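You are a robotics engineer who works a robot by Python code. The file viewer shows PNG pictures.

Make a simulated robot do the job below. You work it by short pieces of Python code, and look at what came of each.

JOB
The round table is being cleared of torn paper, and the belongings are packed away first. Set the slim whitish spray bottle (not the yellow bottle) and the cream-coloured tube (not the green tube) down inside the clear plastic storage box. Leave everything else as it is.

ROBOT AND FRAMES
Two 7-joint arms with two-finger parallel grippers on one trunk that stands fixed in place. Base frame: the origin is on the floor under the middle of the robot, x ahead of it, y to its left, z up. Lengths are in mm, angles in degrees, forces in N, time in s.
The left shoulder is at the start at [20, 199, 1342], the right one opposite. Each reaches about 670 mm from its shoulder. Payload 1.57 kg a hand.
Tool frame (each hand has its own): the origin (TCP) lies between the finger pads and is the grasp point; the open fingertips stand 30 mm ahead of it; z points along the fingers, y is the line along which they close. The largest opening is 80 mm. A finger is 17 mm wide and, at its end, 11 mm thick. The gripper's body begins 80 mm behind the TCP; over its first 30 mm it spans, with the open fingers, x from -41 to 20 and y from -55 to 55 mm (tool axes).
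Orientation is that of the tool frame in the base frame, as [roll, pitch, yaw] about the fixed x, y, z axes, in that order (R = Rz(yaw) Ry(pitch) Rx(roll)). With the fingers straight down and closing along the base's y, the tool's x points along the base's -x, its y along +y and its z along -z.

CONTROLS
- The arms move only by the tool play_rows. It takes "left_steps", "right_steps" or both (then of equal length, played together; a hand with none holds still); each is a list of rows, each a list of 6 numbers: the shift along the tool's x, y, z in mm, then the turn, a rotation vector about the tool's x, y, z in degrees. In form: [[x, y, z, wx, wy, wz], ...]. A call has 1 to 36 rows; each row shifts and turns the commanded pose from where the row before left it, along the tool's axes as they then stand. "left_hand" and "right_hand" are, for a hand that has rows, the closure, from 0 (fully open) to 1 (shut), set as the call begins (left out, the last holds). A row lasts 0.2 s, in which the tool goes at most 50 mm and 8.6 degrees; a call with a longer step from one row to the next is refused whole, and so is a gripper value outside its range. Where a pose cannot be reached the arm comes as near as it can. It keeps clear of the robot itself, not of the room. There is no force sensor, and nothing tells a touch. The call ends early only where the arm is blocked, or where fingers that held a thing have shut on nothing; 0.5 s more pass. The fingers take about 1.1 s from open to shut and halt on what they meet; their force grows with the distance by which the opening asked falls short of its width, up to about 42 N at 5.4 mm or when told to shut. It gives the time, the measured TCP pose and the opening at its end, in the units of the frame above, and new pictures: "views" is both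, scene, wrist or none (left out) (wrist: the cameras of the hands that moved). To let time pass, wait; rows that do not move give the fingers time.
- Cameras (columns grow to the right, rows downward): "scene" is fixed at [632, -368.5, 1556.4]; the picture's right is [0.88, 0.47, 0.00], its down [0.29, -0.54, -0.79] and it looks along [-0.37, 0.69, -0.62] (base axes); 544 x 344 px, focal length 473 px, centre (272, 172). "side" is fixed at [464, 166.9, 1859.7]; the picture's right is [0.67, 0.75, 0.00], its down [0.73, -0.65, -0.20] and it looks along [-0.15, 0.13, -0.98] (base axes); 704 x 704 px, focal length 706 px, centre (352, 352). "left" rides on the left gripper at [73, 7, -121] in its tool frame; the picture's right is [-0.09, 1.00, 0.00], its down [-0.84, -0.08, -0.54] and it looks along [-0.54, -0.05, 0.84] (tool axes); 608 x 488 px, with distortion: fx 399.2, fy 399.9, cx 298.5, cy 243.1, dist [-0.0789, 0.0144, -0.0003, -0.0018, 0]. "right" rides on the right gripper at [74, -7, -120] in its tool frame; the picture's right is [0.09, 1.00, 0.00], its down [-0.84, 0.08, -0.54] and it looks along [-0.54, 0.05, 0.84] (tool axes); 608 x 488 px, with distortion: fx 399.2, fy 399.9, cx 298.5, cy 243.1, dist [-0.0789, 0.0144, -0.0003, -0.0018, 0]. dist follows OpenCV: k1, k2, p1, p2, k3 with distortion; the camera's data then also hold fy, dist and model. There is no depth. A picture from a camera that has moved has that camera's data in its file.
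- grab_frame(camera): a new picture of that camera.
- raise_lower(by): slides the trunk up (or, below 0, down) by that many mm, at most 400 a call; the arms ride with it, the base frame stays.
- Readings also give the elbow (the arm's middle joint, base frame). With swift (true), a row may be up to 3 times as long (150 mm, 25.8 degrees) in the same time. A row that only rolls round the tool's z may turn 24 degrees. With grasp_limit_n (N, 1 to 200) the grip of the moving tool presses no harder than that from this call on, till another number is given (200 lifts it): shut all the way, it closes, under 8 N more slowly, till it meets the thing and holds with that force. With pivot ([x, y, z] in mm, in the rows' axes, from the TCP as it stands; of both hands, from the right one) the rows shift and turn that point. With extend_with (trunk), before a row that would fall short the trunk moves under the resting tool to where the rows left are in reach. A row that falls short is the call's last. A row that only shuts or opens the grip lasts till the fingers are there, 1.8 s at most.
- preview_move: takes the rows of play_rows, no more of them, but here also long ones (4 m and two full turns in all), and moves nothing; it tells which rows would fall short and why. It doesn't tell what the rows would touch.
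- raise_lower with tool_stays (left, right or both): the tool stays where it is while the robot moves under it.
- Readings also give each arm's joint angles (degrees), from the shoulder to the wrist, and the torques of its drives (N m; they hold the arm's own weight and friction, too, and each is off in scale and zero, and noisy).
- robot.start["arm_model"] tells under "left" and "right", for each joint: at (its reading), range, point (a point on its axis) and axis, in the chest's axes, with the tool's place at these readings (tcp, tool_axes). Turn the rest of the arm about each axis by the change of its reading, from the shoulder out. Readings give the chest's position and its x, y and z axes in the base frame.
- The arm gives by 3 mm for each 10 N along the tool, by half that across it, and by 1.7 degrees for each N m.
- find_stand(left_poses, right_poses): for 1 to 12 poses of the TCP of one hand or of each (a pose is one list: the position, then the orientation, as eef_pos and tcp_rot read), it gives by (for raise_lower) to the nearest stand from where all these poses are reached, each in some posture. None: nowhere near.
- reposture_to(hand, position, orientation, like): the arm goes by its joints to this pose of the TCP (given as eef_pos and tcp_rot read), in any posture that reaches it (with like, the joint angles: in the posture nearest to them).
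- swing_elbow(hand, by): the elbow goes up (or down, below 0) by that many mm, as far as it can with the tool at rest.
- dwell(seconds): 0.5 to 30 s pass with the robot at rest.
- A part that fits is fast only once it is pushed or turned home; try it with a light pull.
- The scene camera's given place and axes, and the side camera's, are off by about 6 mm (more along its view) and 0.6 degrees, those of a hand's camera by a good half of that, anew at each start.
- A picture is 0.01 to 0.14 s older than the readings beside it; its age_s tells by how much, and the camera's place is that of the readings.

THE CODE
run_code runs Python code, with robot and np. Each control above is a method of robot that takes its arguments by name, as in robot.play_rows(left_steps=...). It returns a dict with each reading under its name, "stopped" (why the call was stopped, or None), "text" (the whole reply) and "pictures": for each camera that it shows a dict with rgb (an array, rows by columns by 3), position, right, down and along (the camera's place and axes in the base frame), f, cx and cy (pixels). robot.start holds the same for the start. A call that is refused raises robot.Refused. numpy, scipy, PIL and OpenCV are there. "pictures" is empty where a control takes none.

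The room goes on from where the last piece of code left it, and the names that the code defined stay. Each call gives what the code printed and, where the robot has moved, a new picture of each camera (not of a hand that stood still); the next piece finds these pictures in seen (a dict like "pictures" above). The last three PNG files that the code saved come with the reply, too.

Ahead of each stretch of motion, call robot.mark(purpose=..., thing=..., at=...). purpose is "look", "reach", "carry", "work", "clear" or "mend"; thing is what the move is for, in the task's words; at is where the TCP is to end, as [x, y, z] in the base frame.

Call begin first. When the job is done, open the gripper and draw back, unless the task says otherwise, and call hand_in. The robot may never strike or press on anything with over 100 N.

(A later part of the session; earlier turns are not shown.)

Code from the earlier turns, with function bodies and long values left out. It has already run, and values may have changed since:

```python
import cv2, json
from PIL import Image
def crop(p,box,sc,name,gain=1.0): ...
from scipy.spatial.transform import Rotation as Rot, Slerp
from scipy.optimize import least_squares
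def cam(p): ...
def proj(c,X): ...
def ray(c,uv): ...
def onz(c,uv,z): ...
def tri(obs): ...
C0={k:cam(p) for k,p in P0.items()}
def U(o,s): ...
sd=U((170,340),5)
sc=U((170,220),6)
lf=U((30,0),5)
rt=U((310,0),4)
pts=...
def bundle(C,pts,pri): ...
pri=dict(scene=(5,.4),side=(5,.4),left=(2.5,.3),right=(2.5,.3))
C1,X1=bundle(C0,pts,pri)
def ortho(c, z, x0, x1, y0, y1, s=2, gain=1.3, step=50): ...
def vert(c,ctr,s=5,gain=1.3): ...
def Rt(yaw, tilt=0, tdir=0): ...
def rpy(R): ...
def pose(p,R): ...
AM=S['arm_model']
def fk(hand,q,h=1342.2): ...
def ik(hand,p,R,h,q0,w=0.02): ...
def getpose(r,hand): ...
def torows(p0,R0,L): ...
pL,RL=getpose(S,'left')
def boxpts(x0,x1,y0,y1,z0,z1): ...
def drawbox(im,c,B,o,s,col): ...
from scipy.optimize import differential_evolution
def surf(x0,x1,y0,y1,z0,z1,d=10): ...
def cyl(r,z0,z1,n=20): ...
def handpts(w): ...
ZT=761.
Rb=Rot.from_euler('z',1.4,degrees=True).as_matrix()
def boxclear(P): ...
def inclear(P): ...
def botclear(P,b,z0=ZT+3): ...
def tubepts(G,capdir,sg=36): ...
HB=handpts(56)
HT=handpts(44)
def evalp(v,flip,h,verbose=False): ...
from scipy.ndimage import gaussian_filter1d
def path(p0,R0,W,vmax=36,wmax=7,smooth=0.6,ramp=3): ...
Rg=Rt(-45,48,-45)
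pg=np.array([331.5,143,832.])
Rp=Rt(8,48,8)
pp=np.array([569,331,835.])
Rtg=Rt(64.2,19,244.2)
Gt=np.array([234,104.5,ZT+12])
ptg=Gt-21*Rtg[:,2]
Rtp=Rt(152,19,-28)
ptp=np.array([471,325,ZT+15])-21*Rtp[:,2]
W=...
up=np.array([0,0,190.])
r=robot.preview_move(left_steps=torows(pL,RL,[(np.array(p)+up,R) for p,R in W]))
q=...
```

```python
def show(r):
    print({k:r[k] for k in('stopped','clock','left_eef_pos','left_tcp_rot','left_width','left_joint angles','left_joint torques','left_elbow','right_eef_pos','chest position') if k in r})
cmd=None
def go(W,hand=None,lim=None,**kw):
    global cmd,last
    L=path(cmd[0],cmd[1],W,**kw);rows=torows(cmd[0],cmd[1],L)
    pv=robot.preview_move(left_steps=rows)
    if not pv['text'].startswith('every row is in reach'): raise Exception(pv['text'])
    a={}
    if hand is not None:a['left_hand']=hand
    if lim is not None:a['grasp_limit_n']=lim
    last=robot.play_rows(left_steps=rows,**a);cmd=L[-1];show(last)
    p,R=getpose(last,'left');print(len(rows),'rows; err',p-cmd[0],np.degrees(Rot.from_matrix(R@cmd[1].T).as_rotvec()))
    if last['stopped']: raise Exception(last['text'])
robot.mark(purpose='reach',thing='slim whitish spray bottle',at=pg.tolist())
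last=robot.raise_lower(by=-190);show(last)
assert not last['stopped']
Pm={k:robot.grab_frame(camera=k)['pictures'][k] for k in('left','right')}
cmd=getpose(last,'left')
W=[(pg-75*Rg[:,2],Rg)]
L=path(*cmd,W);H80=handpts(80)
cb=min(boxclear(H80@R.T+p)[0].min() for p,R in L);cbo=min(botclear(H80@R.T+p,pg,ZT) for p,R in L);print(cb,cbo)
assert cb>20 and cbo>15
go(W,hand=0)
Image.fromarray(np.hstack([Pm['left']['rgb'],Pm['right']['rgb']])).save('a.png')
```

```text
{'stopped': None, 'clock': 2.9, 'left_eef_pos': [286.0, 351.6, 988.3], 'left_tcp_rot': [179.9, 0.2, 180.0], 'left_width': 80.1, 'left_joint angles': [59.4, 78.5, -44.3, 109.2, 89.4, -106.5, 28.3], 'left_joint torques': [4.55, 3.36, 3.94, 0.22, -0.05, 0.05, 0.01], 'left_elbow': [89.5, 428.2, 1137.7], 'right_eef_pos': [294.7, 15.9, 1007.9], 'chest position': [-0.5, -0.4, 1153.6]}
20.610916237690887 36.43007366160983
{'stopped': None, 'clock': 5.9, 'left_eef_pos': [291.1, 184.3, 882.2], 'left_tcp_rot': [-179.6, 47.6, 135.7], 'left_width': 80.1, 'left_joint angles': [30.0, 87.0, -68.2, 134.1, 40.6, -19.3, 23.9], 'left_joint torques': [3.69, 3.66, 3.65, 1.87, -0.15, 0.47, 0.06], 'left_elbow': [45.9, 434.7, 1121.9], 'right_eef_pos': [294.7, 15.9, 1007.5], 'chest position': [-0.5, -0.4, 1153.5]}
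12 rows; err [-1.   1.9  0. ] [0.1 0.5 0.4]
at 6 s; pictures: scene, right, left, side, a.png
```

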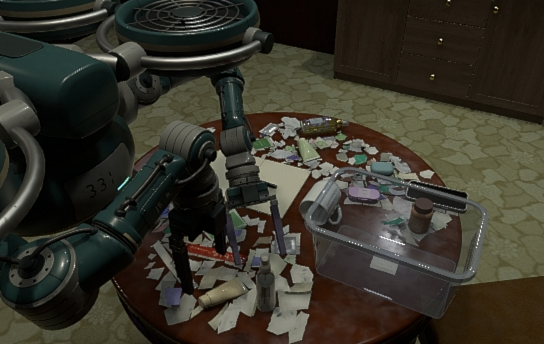

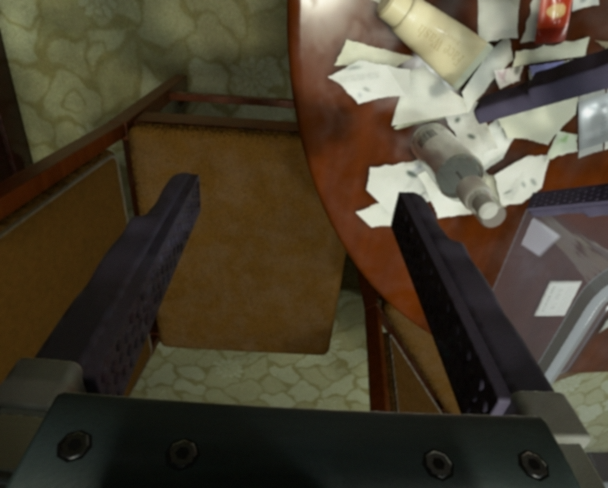

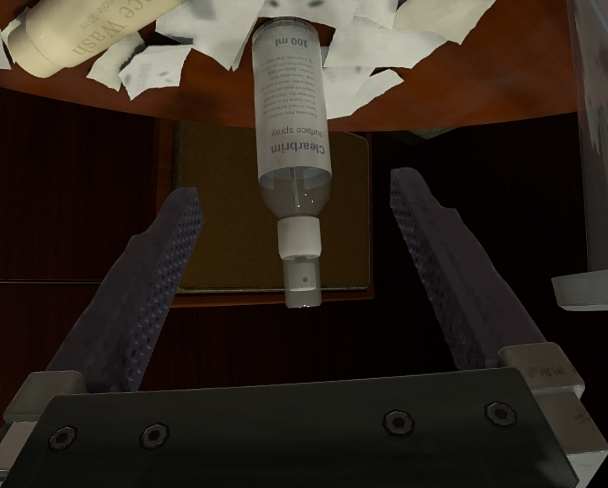

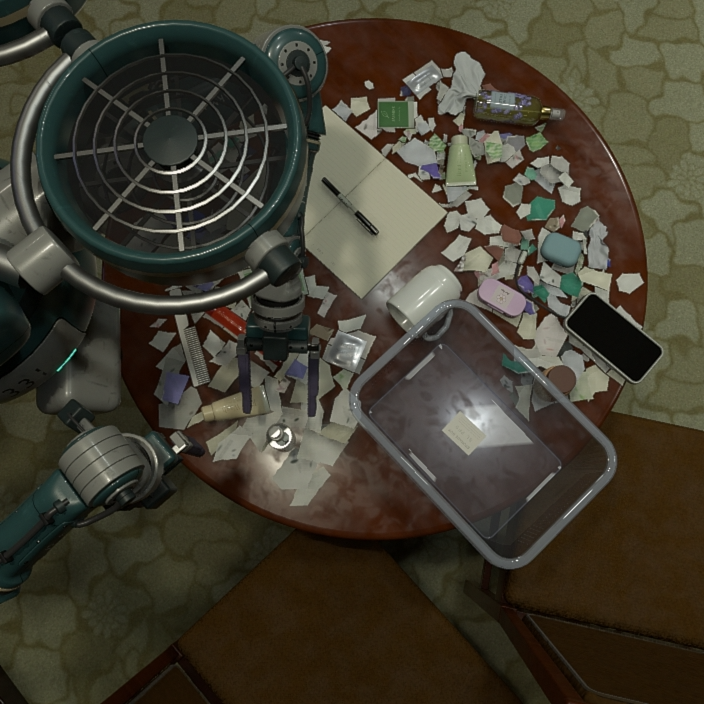

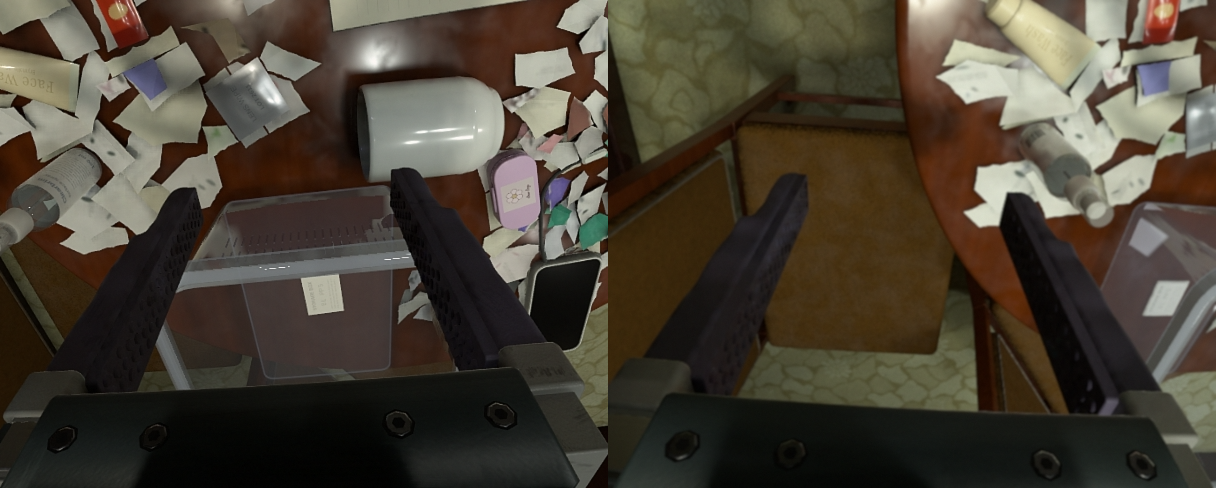

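```python
P2=dict(seen)
crop(P2['left'],(0,0,420,140),4,'a.png',1.6)
crop(P2['left'],(160,0,440,320),4,'b.png',2.0)
crop(Pm['left'],(0,0,260,260),4,'c.png',1.3)
c2=cam(P2['left']);print(c2['t'])
for k,X in X1.items(): print(k,proj(c2,X)*4,proj(cam(Pm['left']),X)*4)
```

```text
[199.3 287.1 909.1]
spot1 [[1260.8   43.3]] [[429.  617.1]]
spot2 [[1093.    33.2]] [[355.3 562.7]]
spot3 [[1268.5  300.7]] [[330.6 800.3]]
green [[2071.3 -791.3]] [[852.3 534.5]]
tipA [[1268.9  505.7]] [[223.3 979.4]]
tipB [[526.7 421.5]] [[-185.8  525.4]]
tipC [[1618.5  349. ]] [[505.2 979.9]]
purple [[1310.3 -546.5]] [[589.9 403. ]]
lab1 [[3792.  -459.7]] [[1345.4 1090.9]]
lab2 [[3605.2 -123.5]] [[1367.2 1246.5]]
lab3 [[3064.3  111.1]] [[1224.1 1269.9]]
lab4 [[3059.1  -77.5]] [[1191.8 1119.6]]
note [[-1318906.5  2404737.5]] [[1325.2  129.6]]
crimp1 [[ 622.9 -344.7]] [[303.6 258.1]]
crimp2 [[880.5 -28.8]] [[285.6 454.3]]
btop [[1209.7 1223.8]] [[ -79.3 1005.8]]
at 6 s; pictures: a.png, b.png, c.png
```

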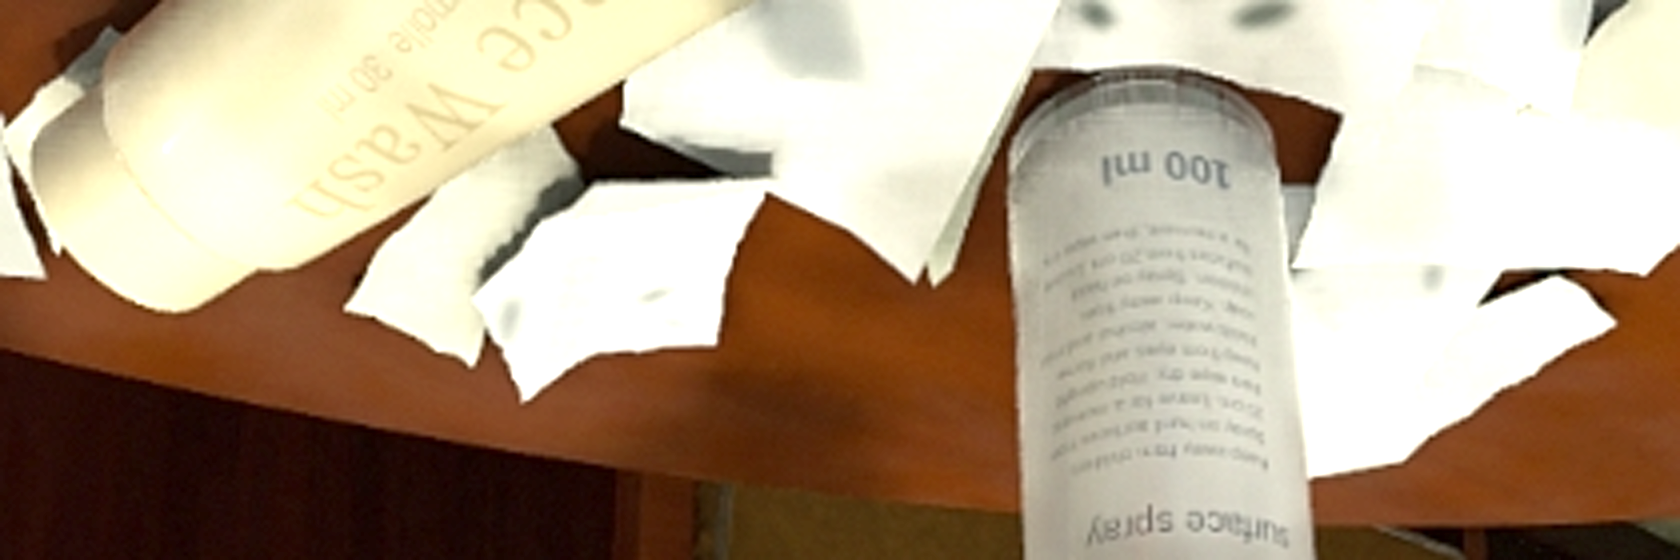

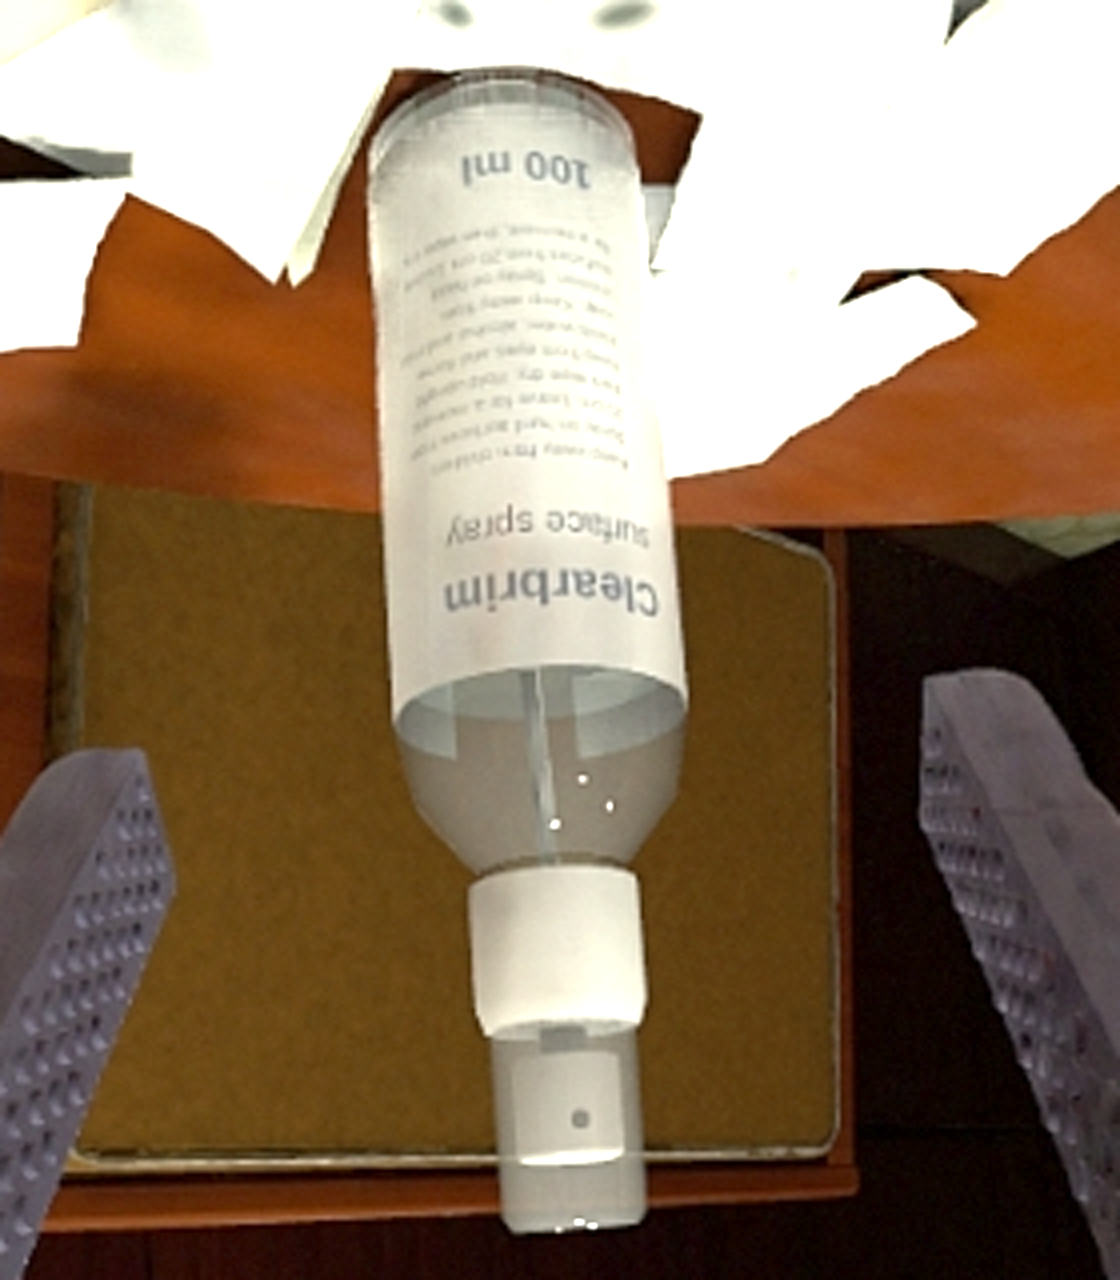

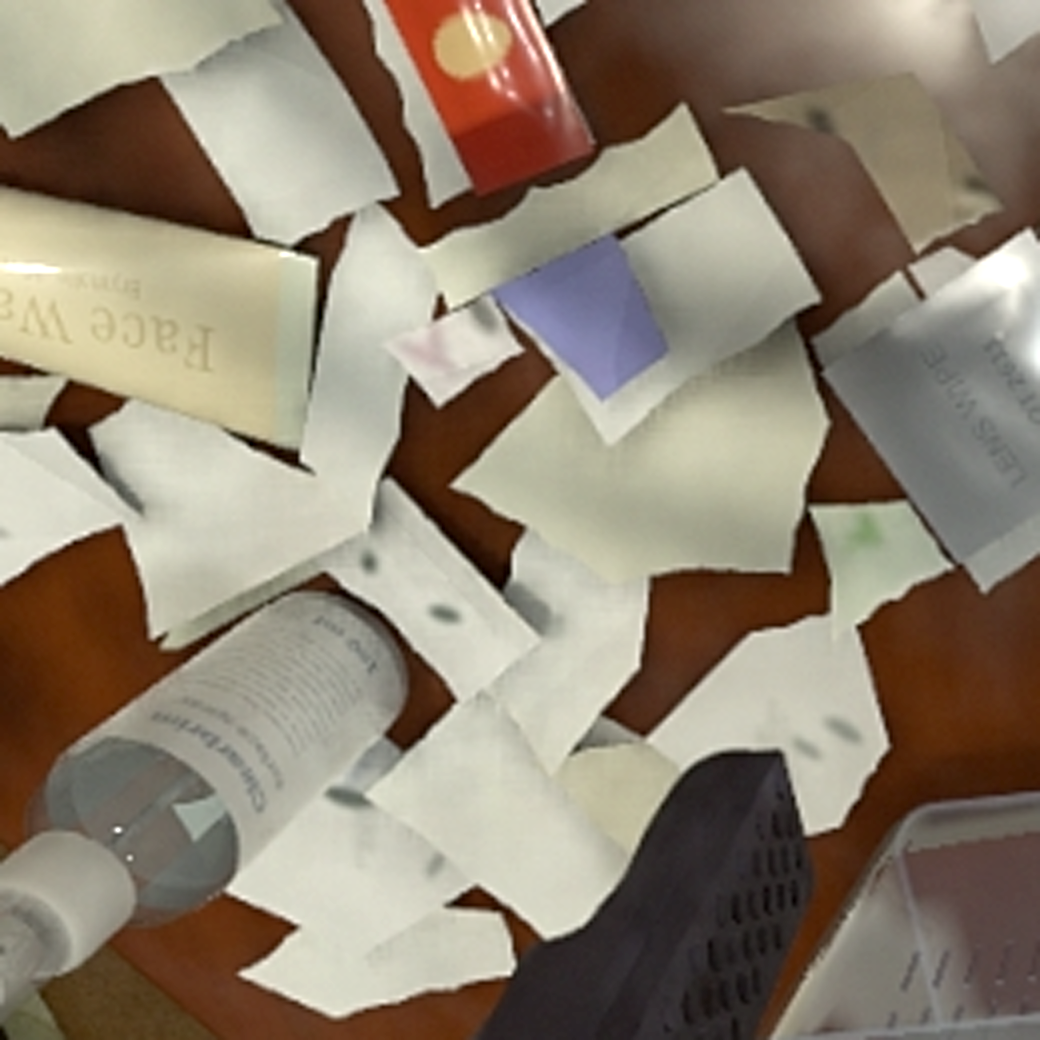

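```python
CC=dict(C0);CC['lm']=cam(Pm['left']);CC['l2']=cam(P2['left'])
grp=dict(scene='scene',side='side',left='left',right='right',lm='left',l2='left')
u4=U((0,0),4);u4b=U((160,0),4)
for k,a in dict(spot1=(444,613),spot2=(369,561),spot3=(347,796),green=(863,529),tipA=(239,974),tipC=(516,972),purple=(604,400),crimp1=(319,258),crimp2=(300,450)).items(): pts[k]['lm']=u4(*a)
for k,a in dict(spot1=(1263,13),spot2=(1095,13),tipB=(526,405),tipC=(1618,323),btop=(1214,1226)).items(): pts[k]['l2']=u4(*a)
pts['tipD']=dict(left=lf(421,541),lm=u4(150,641),l2=u4(918,284))
pts['tipE']=dict(left=lf(146,299),side=sd(179,511),l2=u4(343,310),right=rt(82,96),scene=sc(226,617))
pts['tipF']=dict(left=lf(153,393),side=sd(207,579),l2=u4(474,369),right=rt(49,169),scene=sc(270,667))
pts['tipG']=dict(left=lf(289,494),side=sd(333,594),l2=u4(718,345),right=rt(118,277),scene=sc(393,643))
pts['tipH']=dict(left=lf(759,832),side=sd(813,630),l2=u4(1648,276),lm=u4(548,940),right=rt(356,619),scene=sc(832,538))
def adj(c,m,v=np.zeros(6)):
    c=dict(c);c['t']=c['t']+c['R']@m[:3]+v[:3];c['R']=Rot.from_rotvec(np.radians(v[3:])).as_matrix()@c['R']@Rot.from_rotvec(np.radians(m[3:])).as_matrix();return c
ctool=dict(C0['left']);ctool['R']=RL.T@ctool['R'];ctool['t']=RL.T@(ctool['t']-pL)
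FT=np.array([[8.5,-40,30],[-8.5,-40,30],[8.5,40,30],[-8.5,40,30]]);FU=np.array([u4b(143,750),u4b(176,882),u4b(923,677),u4b(921,818)])
print('finger',proj(ctool,FT)-FU)
def bundle2(C,pts,usef=True):
    G=['scene','side','left','right'];V=[n for n in C if grp[n] in('left','right')];keys=list(pts)
    X0=np.array([tri([(C[c],uv) for c,uv in pts[k].items()])[0] for k in keys]);n0=24+6*len(V)
    def mk(x):
        M=dict(zip(G,x[:24].reshape(4,6)));Vv=dict(zip(V,x[24:n0].reshape(-1,6)))
        return M,Vv,{n:adj(C[n],M[grp[n]],Vv.get(n,np.zeros(6))) for n in C},x[n0:].reshape(-1,3)
    def f(x):
        M,Vv,D,X=mk(x);r=[]
        for g in G:r+=list(M[g][:3]/pri[g][0])+list(M[g][3:]/pri[g][1])
        for v in V:r+=list(Vv[v][:3]/.7)+list(Vv[v][3:]/.12)
        for n in C:
            I=[i for i,k in enumerate(keys) if n in pts[k]]
            if I:r+=list(((proj(D[n],X[I])-np.array([pts[keys[i]][n] for i in I]))/.5).ravel())
        if usef:
            e=proj(adj(ctool,M['left']),FT)-FU;r+=list(((e[::2]+e[1::2])/2/1.5).ravel())
        return np.array(r)
    s=least_squares(f,np.r_[np.zeros(n0),X0.ravel()],loss='soft_l1')
    M,Vv,D,X=mk(s.x);print(s.cost,{k:np.round(v,2).tolist() for k,v in M.items()})
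    return M,D,dict(zip(keys,X))
M,C1,X1=bundle2(CC,pts)
for k,o in pts.items(): print(k,X1[k],round(max(np.abs(proj(C1[c],X1[k])[0]-uv).max() for c,uv in o.items()),1))
b=X1['btop'];c=C1['l2'];d=ray(c,u4(1148,66));dist=np.linalg.norm(b[:2]-c['t'][:2])-17.5
print('base front edge',c['t']+d*dist/np.linalg.norm(d[:2]))
```

```text
finger [[ 3.3 -2.7]
 [ 3.7 -0.1]
 [ 2.2 -0.9]
 [ 1.5  1.1]]
31.69825335078299 {'scene': [-4.65, -2.92, -0.65, 0.44, -0.48, -0.02], 'side': [-1.73, -1.33, -1.46, -0.01, 0.05, -0.04], 'left': [1.14, -0.32, -0.08, -0.02, -0.07, 0.11], 'right': [3.05, 0.23, 2.15, 0.08, -0.06, -0.05]}
spot1 [319.7 179.5 767.8] 0.3
spot2 [307.1 163.9 763.6] 0.3
spot3 [364.7 135.4 762. ] 0.4
green [313.5 276.9 759.8] 0.5
tipA [411.7  87.  764. ] 0.6
tipB [283.2  41.1 765.2] 0.4
tipC [418.3 163.2 763.6] 0.9
purple [278.  229.  766.6] 0.3
lab1 [478.3 379.8 759.7] 0.9
lab2 [534.8 383.6 761.7] 1.4
lab3 [537.6 341.5 763.4] 0.3
lab4 [481.3 337.2 763.2] 0.5
note [241.5 386.  761. ] 0.2
crimp1 [243.2 176.3 763.6] 0.3
crimp2 [281.5 157.1 763.1] 1.0
btop [330.5 145.  906.2] 0.7
tipD [320.1 103.7 763.1] 0.4
tipE [251.8  52.5 764.5] 0.5
tipF [273.7  44.9 763.5] 0.3
tipG [303.4  71.2 762.6] 0.4
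tipH [410.3 174.1 763.4] 0.6
base front edge [319.8 158.9 761.4]
at 6 s; pictures: none, as the robot has not moved
```

```python
ZT=760.
def grip(c,lim=None):
    global last
    a={} if lim is None else dict(grasp_limit_n=lim)
    last=robot.play_rows(left_steps=[[0]*6],left_hand=c,**a);show(last)
robot.mark(purpose='reach',thing='slim whitish spray bottle',at=pg.tolist())
go([(pg,Rg)],vmax=22,ramp=2)
grip(1,20)
```

```text
{'stopped': None, 'clock': 7.2, 'left_eef_pos': [331.4, 143.5, 832.9], 'left_tcp_rot': [-179.8, 47.8, 135.3], 'left_width': 80.1, 'left_joint angles': [30.4, 66.8, -69.0, 119.9, 35.5, -25.3, 22.7], 'left_joint torques': [4.88, 3.06, 3.55, 2.17, -0.02, 0.47, -0.01], 'left_elbow': [86.3, 410.9, 1058.8], 'right_eef_pos': [294.8, 15.9, 1007.5], 'chest position': [-0.4, -0.4, 1153.5]}
5 rows; err [-0.1  0.5  0.9] [0.  0.2 0.2]
{'stopped': None, 'clock': 10.3, 'left_eef_pos': [331.2, 143.3, 833.1], 'left_tcp_rot': [-179.8, 47.8, 135.3], 'left_width': 36.3, 'left_joint angles': [30.4, 66.8, -68.9, 120.0, 35.4, -25.4, 22.8], 'left_joint torques': [4.46, 3.06, 3.77, 2.07, -0.12, 0.54, 0.02], 'left_elbow': [86.3, 410.9, 1058.8], 'right_eef_pos': [294.7, 15.8, 1007.4], 'chest position': [-0.5, -0.4, 1153.5]}
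at 10 s; pictures: scene, left, side
```

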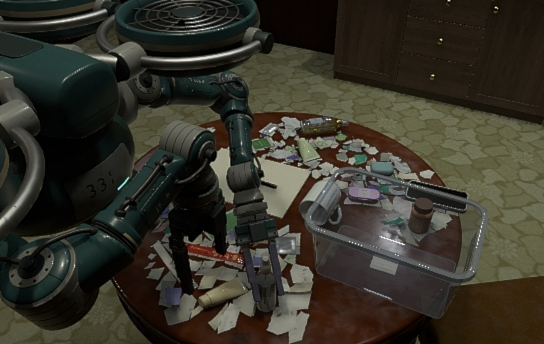

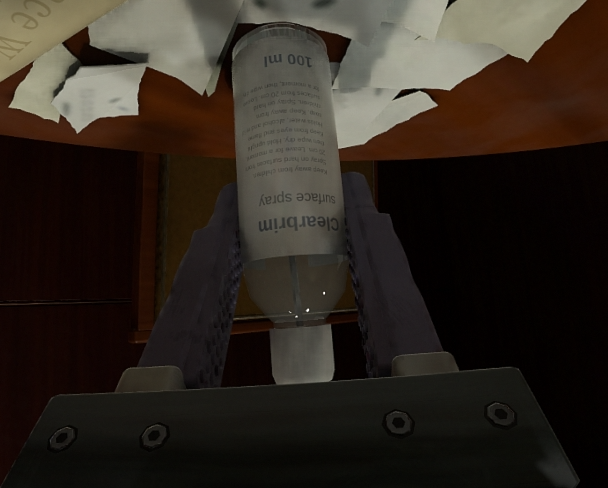

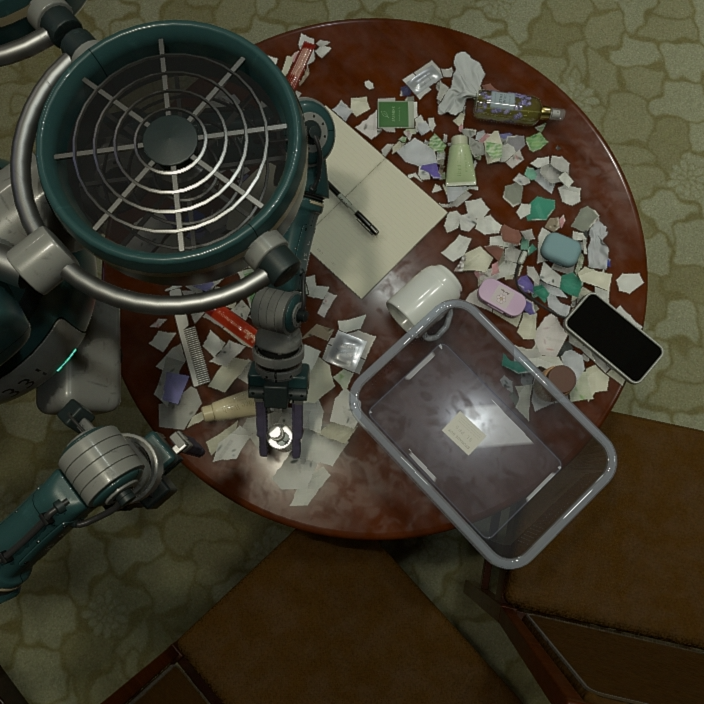

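```python
P3=dict(seen);pgm,Rgm=getpose(last,'left')
BP=(np.vstack([cyl(18.5,ZT,ZT+90),cyl(10,ZT+100,ZT+146)])+[pgm[0],pgm[1],0]-pgm)@Rgm
pp=np.array([569,333,836.])
W=[((332,144,880),Rg),((338,172,1015),Rt(-40,48,-40)),((450,272,1040),Rt(-12,48,-12)),((562,330,1005),Rp),((569,333,930),Rp),(pp+[0,0,25],Rp)]
L=path(*cmd,W,vmax=12,wmax=7/3,smooth=1.8);H=handpts(37)
c1=min(boxclear(H@R.T+p)[0].min() for p,R in L);c2_=min(boxclear(BP@R.T+p)[0].min() for p,R in L)
from scipy.spatial import cKDTree
pr,Rr=getpose(last,'right');RT=cKDTree(H80@Rr.T+pr)
c3=min(RT.query(np.vstack([H,BP])@R.T+p)[0].min() for p,R in L)
print(c1,c2_,c3);assert min(c1,c2_,c3)>18
robot.mark(purpose='carry',thing='slim whitish spray bottle into the clear plastic storage box',at=pp.tolist())
go(W)
```

```text
24.910136178266768 33.47936270528747 66.41491470741671
{'stopped': None, 'clock': 14.9, 'left_eef_pos': [566.0, 336.5, 860.3], 'left_tcp_rot': [-179.8, 47.9, -172.0], 'left_width': 35.9, 'left_joint angles': [57.0, 38.1, -62.2, 52.0, 43.1, -34.9, 31.5], 'left_joint torques': [10.36, 2.13, 3.62, 1.85, -0.16, 0.56, -0.02], 'left_elbow': [195.3, 328.5, 1052.6], 'right_eef_pos': [294.7, 15.8, 1007.4], 'chest position': [-0.3, -0.4, 1152.4]}
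20 rows; err [-3.   3.5 -0.7] [-0.1  0.1 -0.1]
at 15 s; pictures: scene, left, side
```

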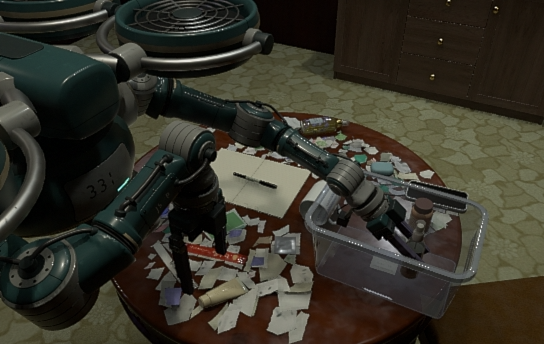

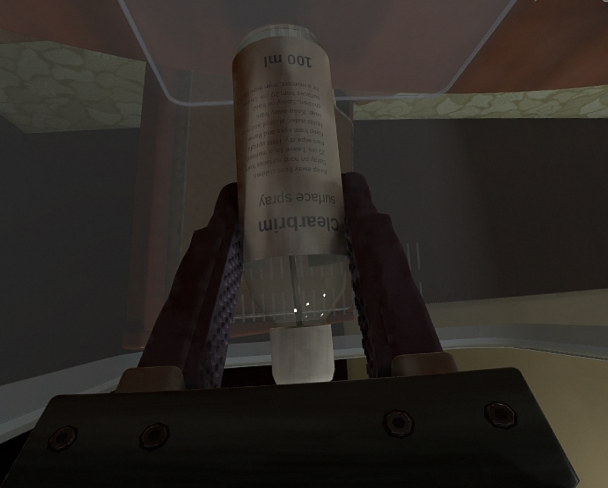

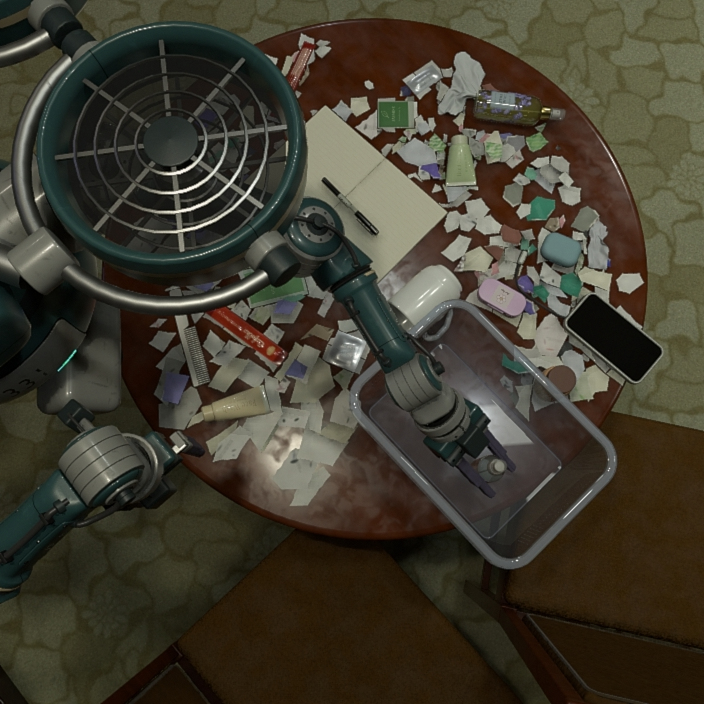

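```python
P4=dict(seen)
pp=np.array([569,333,835.])
robot.mark(purpose='carry',thing='slim whitish spray bottle into the clear plastic storage box',at=pp.tolist())
go([(pp,Rp)],vmax=9,ramp=2)
g={k:robot.grab_frame(camera=k)['pictures'][k] for k in('scene','left')}
crop(g['scene'],(290,150,510,330),5,'a.png',2.0)
crop(np.hstack([x['left']['rgb'][:400,170:420] for x in(P3,P4,g)]),(0,0,750,400),2,'b.png',2.2)
```

```text
{'stopped': None, 'clock': 15.9, 'left_eef_pos': [568.3, 334.8, 837.1], 'left_tcp_rot': [-179.8, 47.8, -172.0], 'left_width': 35.9, 'left_joint angles': [56.0, 34.1, -62.3, 44.2, 44.0, -29.9, 28.8], 'left_joint torques': [8.16, 1.39, 2.17, 0.74, -0.03, 0.2, 0.0], 'left_elbow': [203.5, 315.3, 1044.7], 'right_eef_pos': [295.0, 16.1, 1007.6], 'chest position': [0.0, -0.2, 1152.6]}
4 rows; err [-0.7  1.8  2.1] [-0.2  0.2 -0.1]
at 16 s; pictures: scene, left, side, a.png, b.png
```

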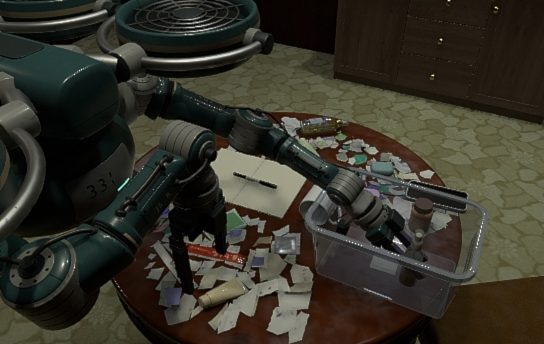

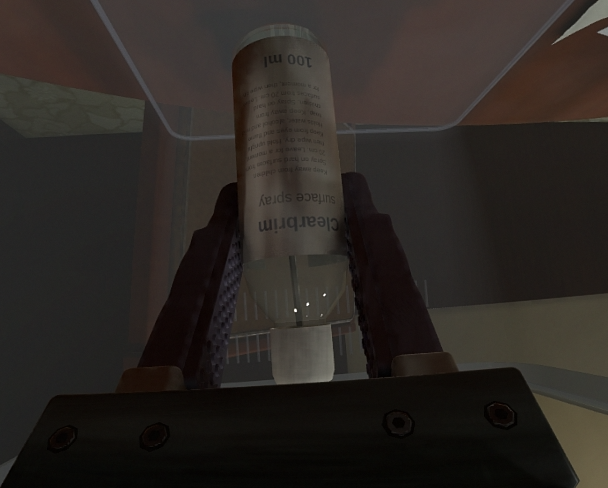

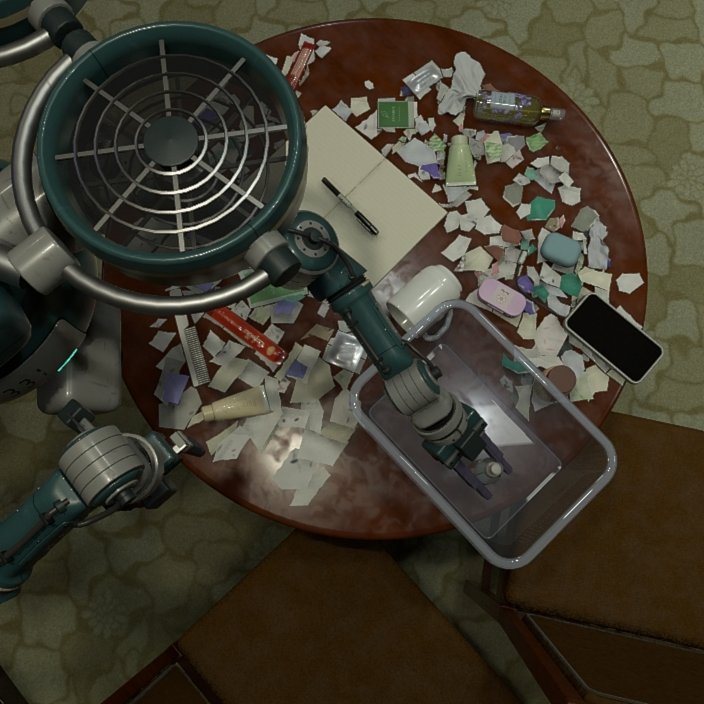

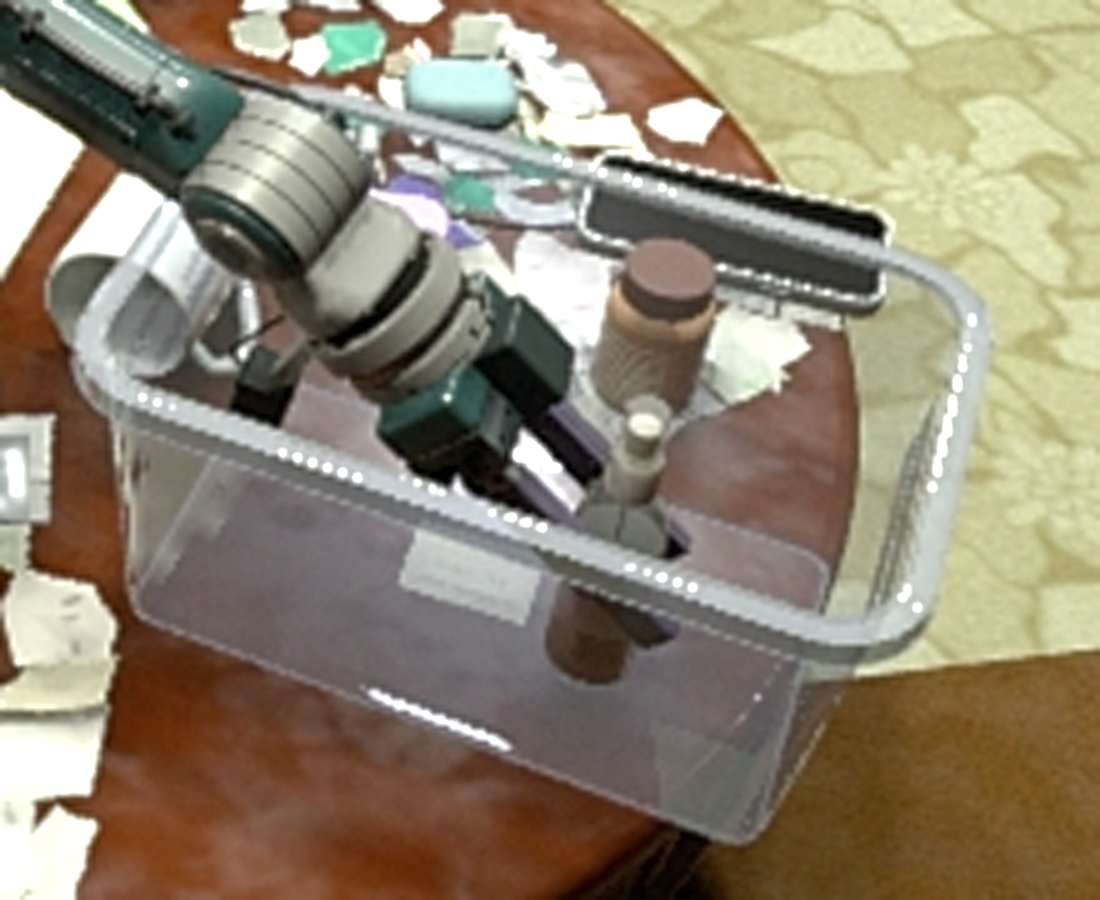

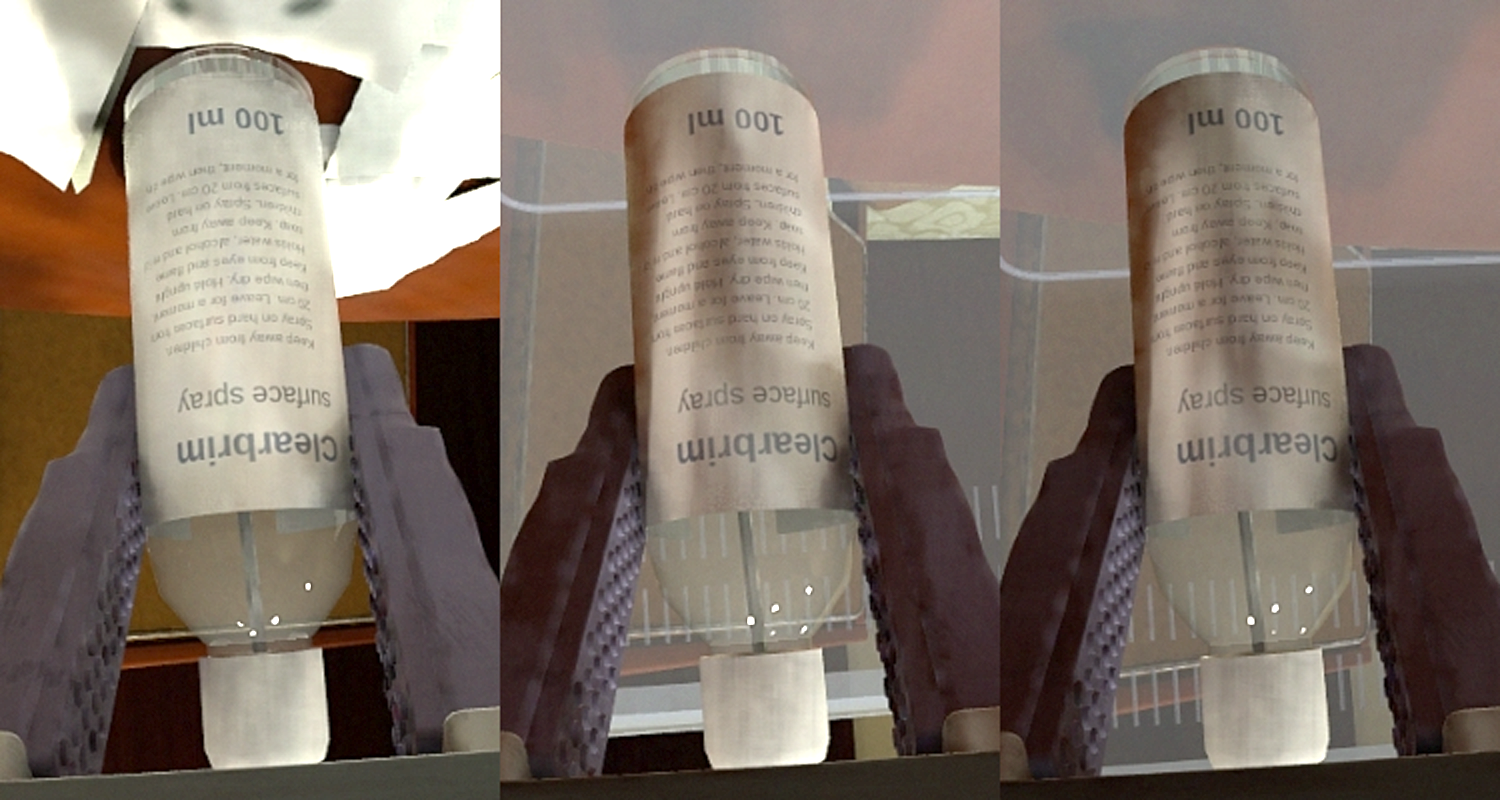

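```python
def tube_model(v):
    # v: cap end centre (3), crimp centre (3)
    A=np.array(v[:3]);B=np.array(v[3:6]);Ln=np.linalg.norm(B-A);u=(B-A)/Ln;w=np.cross([0,0,1],u);w/=np.linalg.norm(w);n=np.cross(u,w)
    a=np.linspace(0,2*np.pi,40);out=[]
    for s,hw,ht in((0,10.5,10.5),(15,10.5,10.5),(17,12.5,12.5),(35,14.7,11),(60,17.3,7.5),(Ln,21,.6)):
        out.append(A+u*s+np.outer(np.cos(a),w)*hw+np.outer(np.sin(a),n)*ht)
    return out
tv=np.r_[219,76,774.5,(X1['crimp1']+X1['crimp2'])/2];print(tv,np.degrees(np.arctan2(tv[4]-tv[1],tv[3]-tv[0])))
ims=[]
for k,bx,s,gn in(('side',(190,375,290,435),8,1.2),('left',(50,10,175,85),6.4,1.1),('l2',(0,0,200,120),4,1.1),('scene',(185,265,265,313),10,1.3)):
    crop(C1[k]['rgb'],bx,s,'t.png',gn);im=np.array(Image.open('t.png'))
    for ring in tube_model(tv): cv2.polylines(im,[((proj(C1[k],ring)-bx[:2])*s).astype(np.int32)],True,(255,0,0),1)
    ims.append(im)
Image.fromarray(np.vstack([np.hstack(ims[:2]),np.hstack(ims[2:])])).save('a.png')
Image.fromarray(np.hstack([ortho(C1[k],762,180,300,40,190,5,step=10,gain=1.15) for k in('side','left')])).save('b.png')
import os;os.remove('t.png')
```

```text
[219.   76.  774.5 262.4 166.7 763.4] 64.43562763110799
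at 16 s; pictures: a.png, b.png
```

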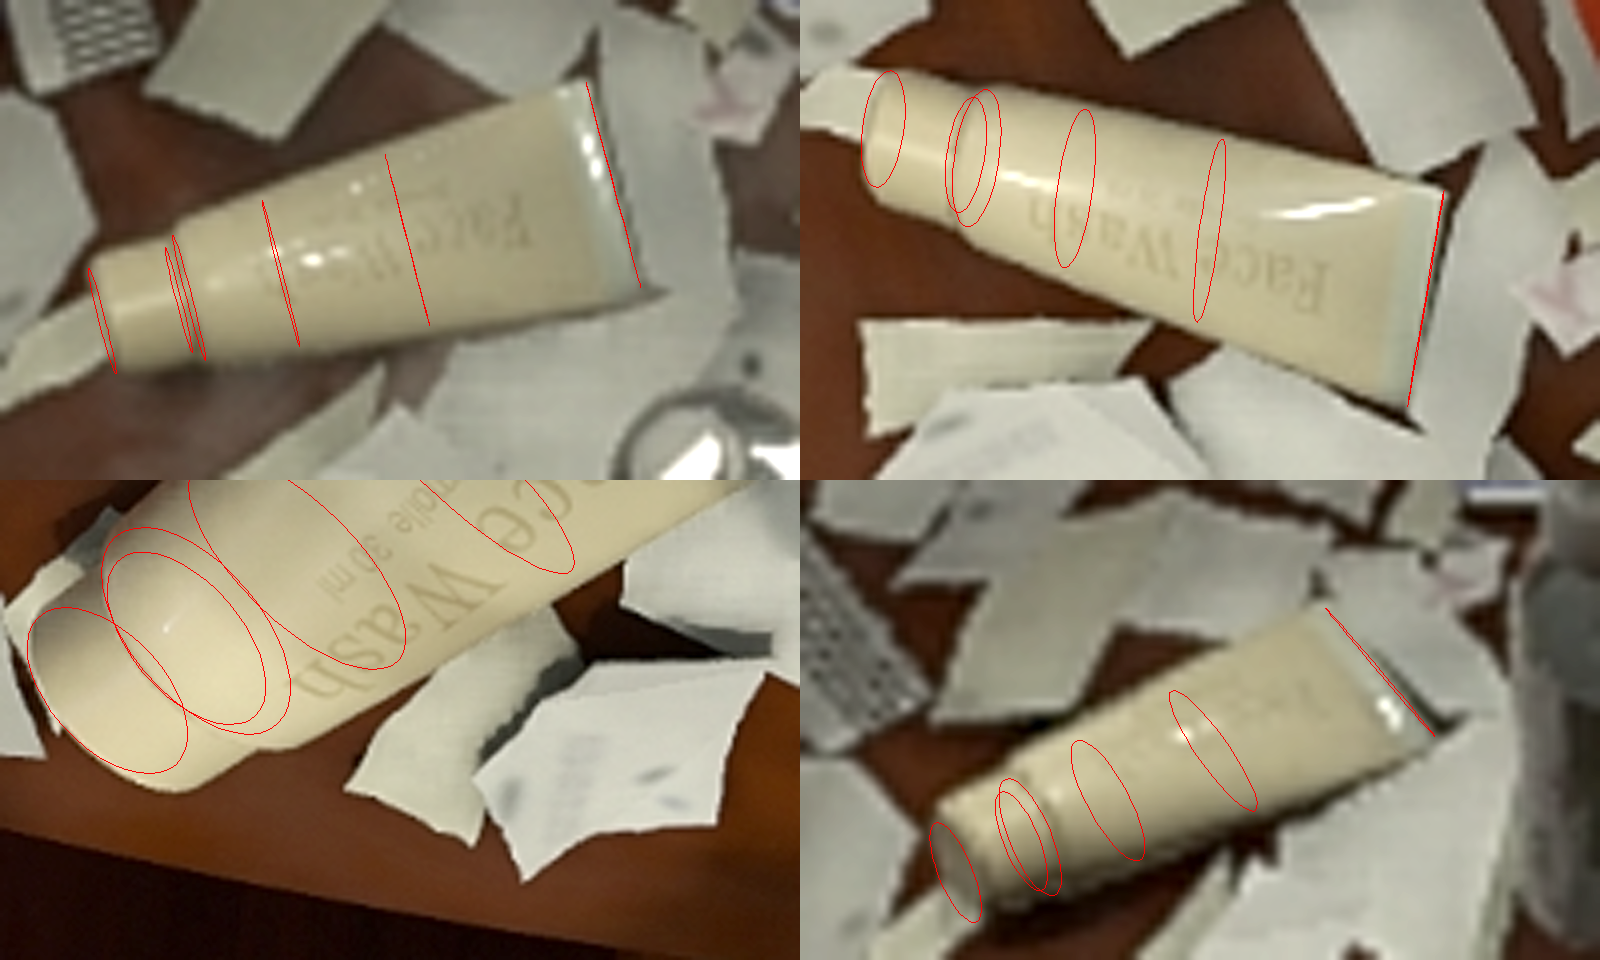

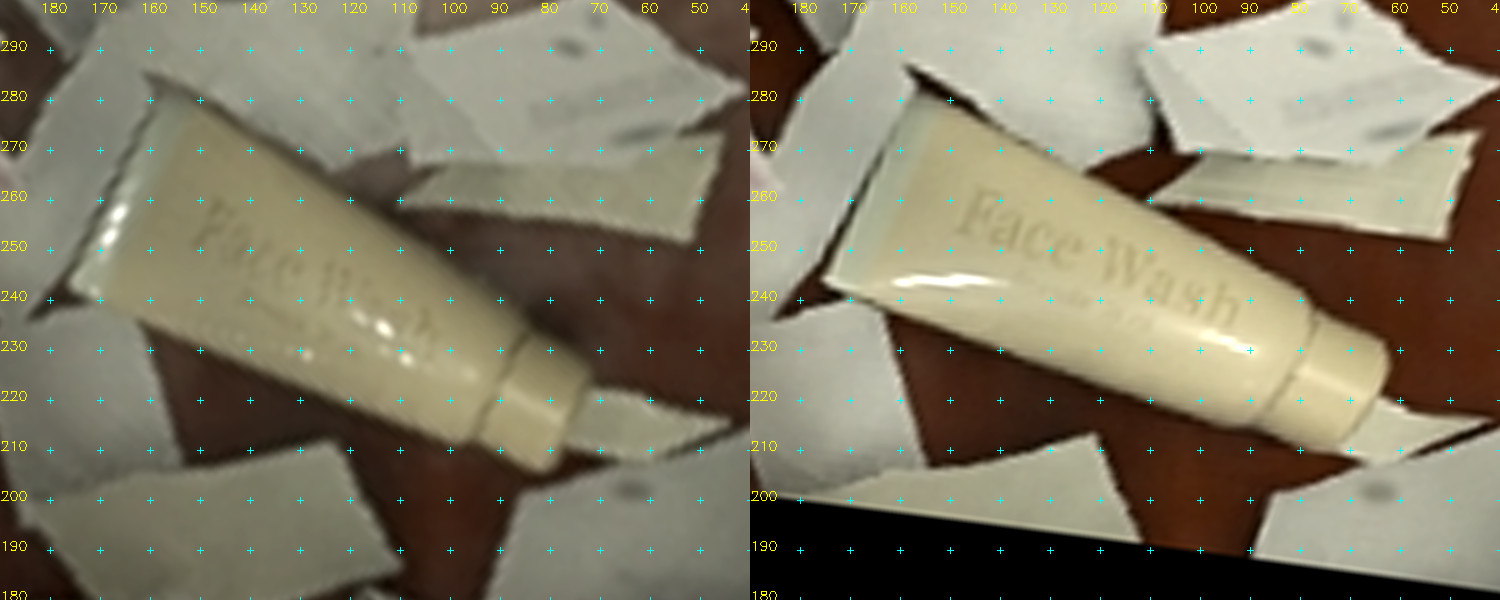

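```python
Rtg=Rt(64.4,19,244.4);tip=np.array([232.2,103.5,766.]);ptg=tip-30*Rtg[:,2]
bot=np.array([568.3,334.8])
W=[((562,333,895),Rp),((525,328,985),Rt(10,45,8)),((400,270,1015),Rt(35,20,0)),((290,175,960),Rt(58,14,255)),(ptg-65*Rtg[:,2],Rtg)]
L=path(*cmd,W,vmax=12,wmax=7/3,smooth=1.8);H=handpts(62)
c1=min(boxclear(H@R.T+p)[0].min() for p,R in L);c2_=min(botclear(H@R.T+p,bot) for p,R in L)
c3=min(RT.query(H@R.T+p)[0].min() for p,R in L);print(c1,c2_,c3);assert c1>18 and c2_>9 and c3>25
robot.mark(purpose='clear',thing='slim whitish spray bottle',at=pp.tolist())
grip(1-62/80)
assert last['left_width']>57
robot.mark(purpose='reach',thing='cream-coloured tube',at=ptg.tolist())
go(W)
```

```text
19.566739715591176 10.683294230467258 48.42864201748433
{'stopped': None, 'clock': 16.8, 'left_eef_pos': [567.4, 334.2, 833.2], 'left_tcp_rot': [-179.9, 47.9, -171.9], 'left_width': 62.2, 'left_joint angles': [55.8, 33.9, -62.4, 43.8, 44.0, -29.5, 28.7], 'left_joint torques': [9.09, 1.62, 2.97, 1.08, -0.14, 0.61, -0.01], 'left_elbow': [204.8, 314.5, 1043.9], 'right_eef_pos': [294.7, 15.8, 1007.5], 'chest position': [-0.2, -0.4, 1152.4]}
{'stopped': None, 'clock': 21.4, 'left_eef_pos': [245.3, 133.3, 855.0], 'left_tcp_rot': [179.6, -18.9, -115.4], 'left_width': 62.2, 'left_joint angles': [46.0, 52.8, -62.3, 120.6, 79.6, -84.0, 124.7], 'left_joint torques': [5.57, 2.0, 3.83, 1.63, 0.27, 0.19, -0.04], 'left_elbow': [147.8, 377.0, 1048.9], 'right_eef_pos': [294.7, 15.8, 1007.4], 'chest position': [-0.2, -0.4, 1152.7]}
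21 rows; err [-0.3  1.9 -0.8] [0.3 0.3 0.1]
at 21 s; pictures: scene, left, side
```

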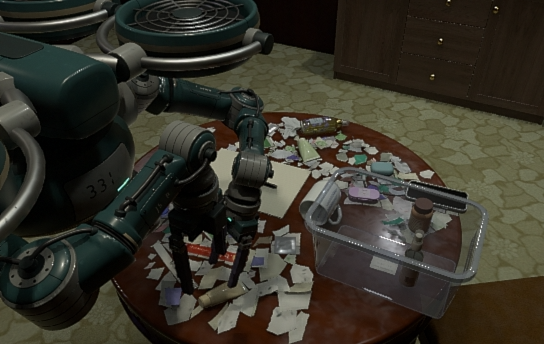

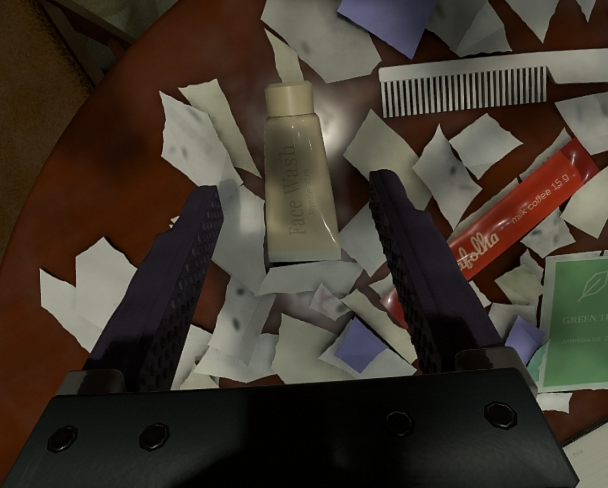

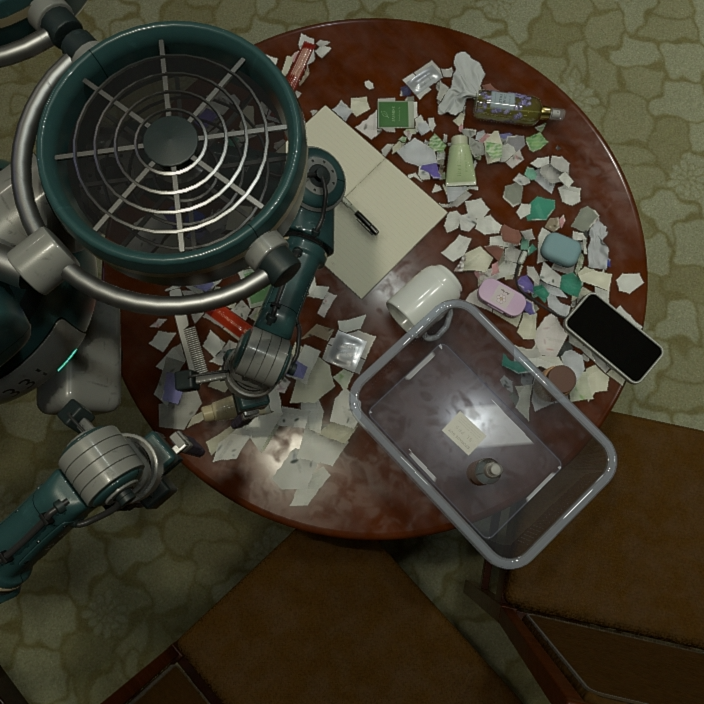

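```python
P5=dict(seen);c5=adj(cam(P5['left']),M['left'])
bx=(170,50,420,300);s=4.5
crop(c5['rgb'],bx,s,'a.png',1.7);im=np.array(Image.open('a.png'))
tv[2]=776
for ring in tube_model(tv): cv2.polylines(im,[((proj(c5,ring)-bx[:2])*s).astype(np.int32)],True,(255,0,0),1)
for sg in(-1,1):
    F=np.array([[8.5,sg*20,30],[-8.5,sg*20,30],[-8.5,sg*31,30],[8.5,sg*31,30]])@Rtg.T+ptg
    cv2.polylines(im,[((proj(c5,F)-bx[:2])*s).astype(np.int32)],True,(0,255,255),1)
for k in('tipB','tipE','tipF','tipG'):cv2.drawMarker(im,tuple(int(v) for v in (proj(c5,X1[k])[0]-bx[:2])*s),(0,255,0),cv2.MARKER_CROSS,12)
Image.fromarray(im).save('a.png')
```

```text
at 21 s; pictures: a.png
```

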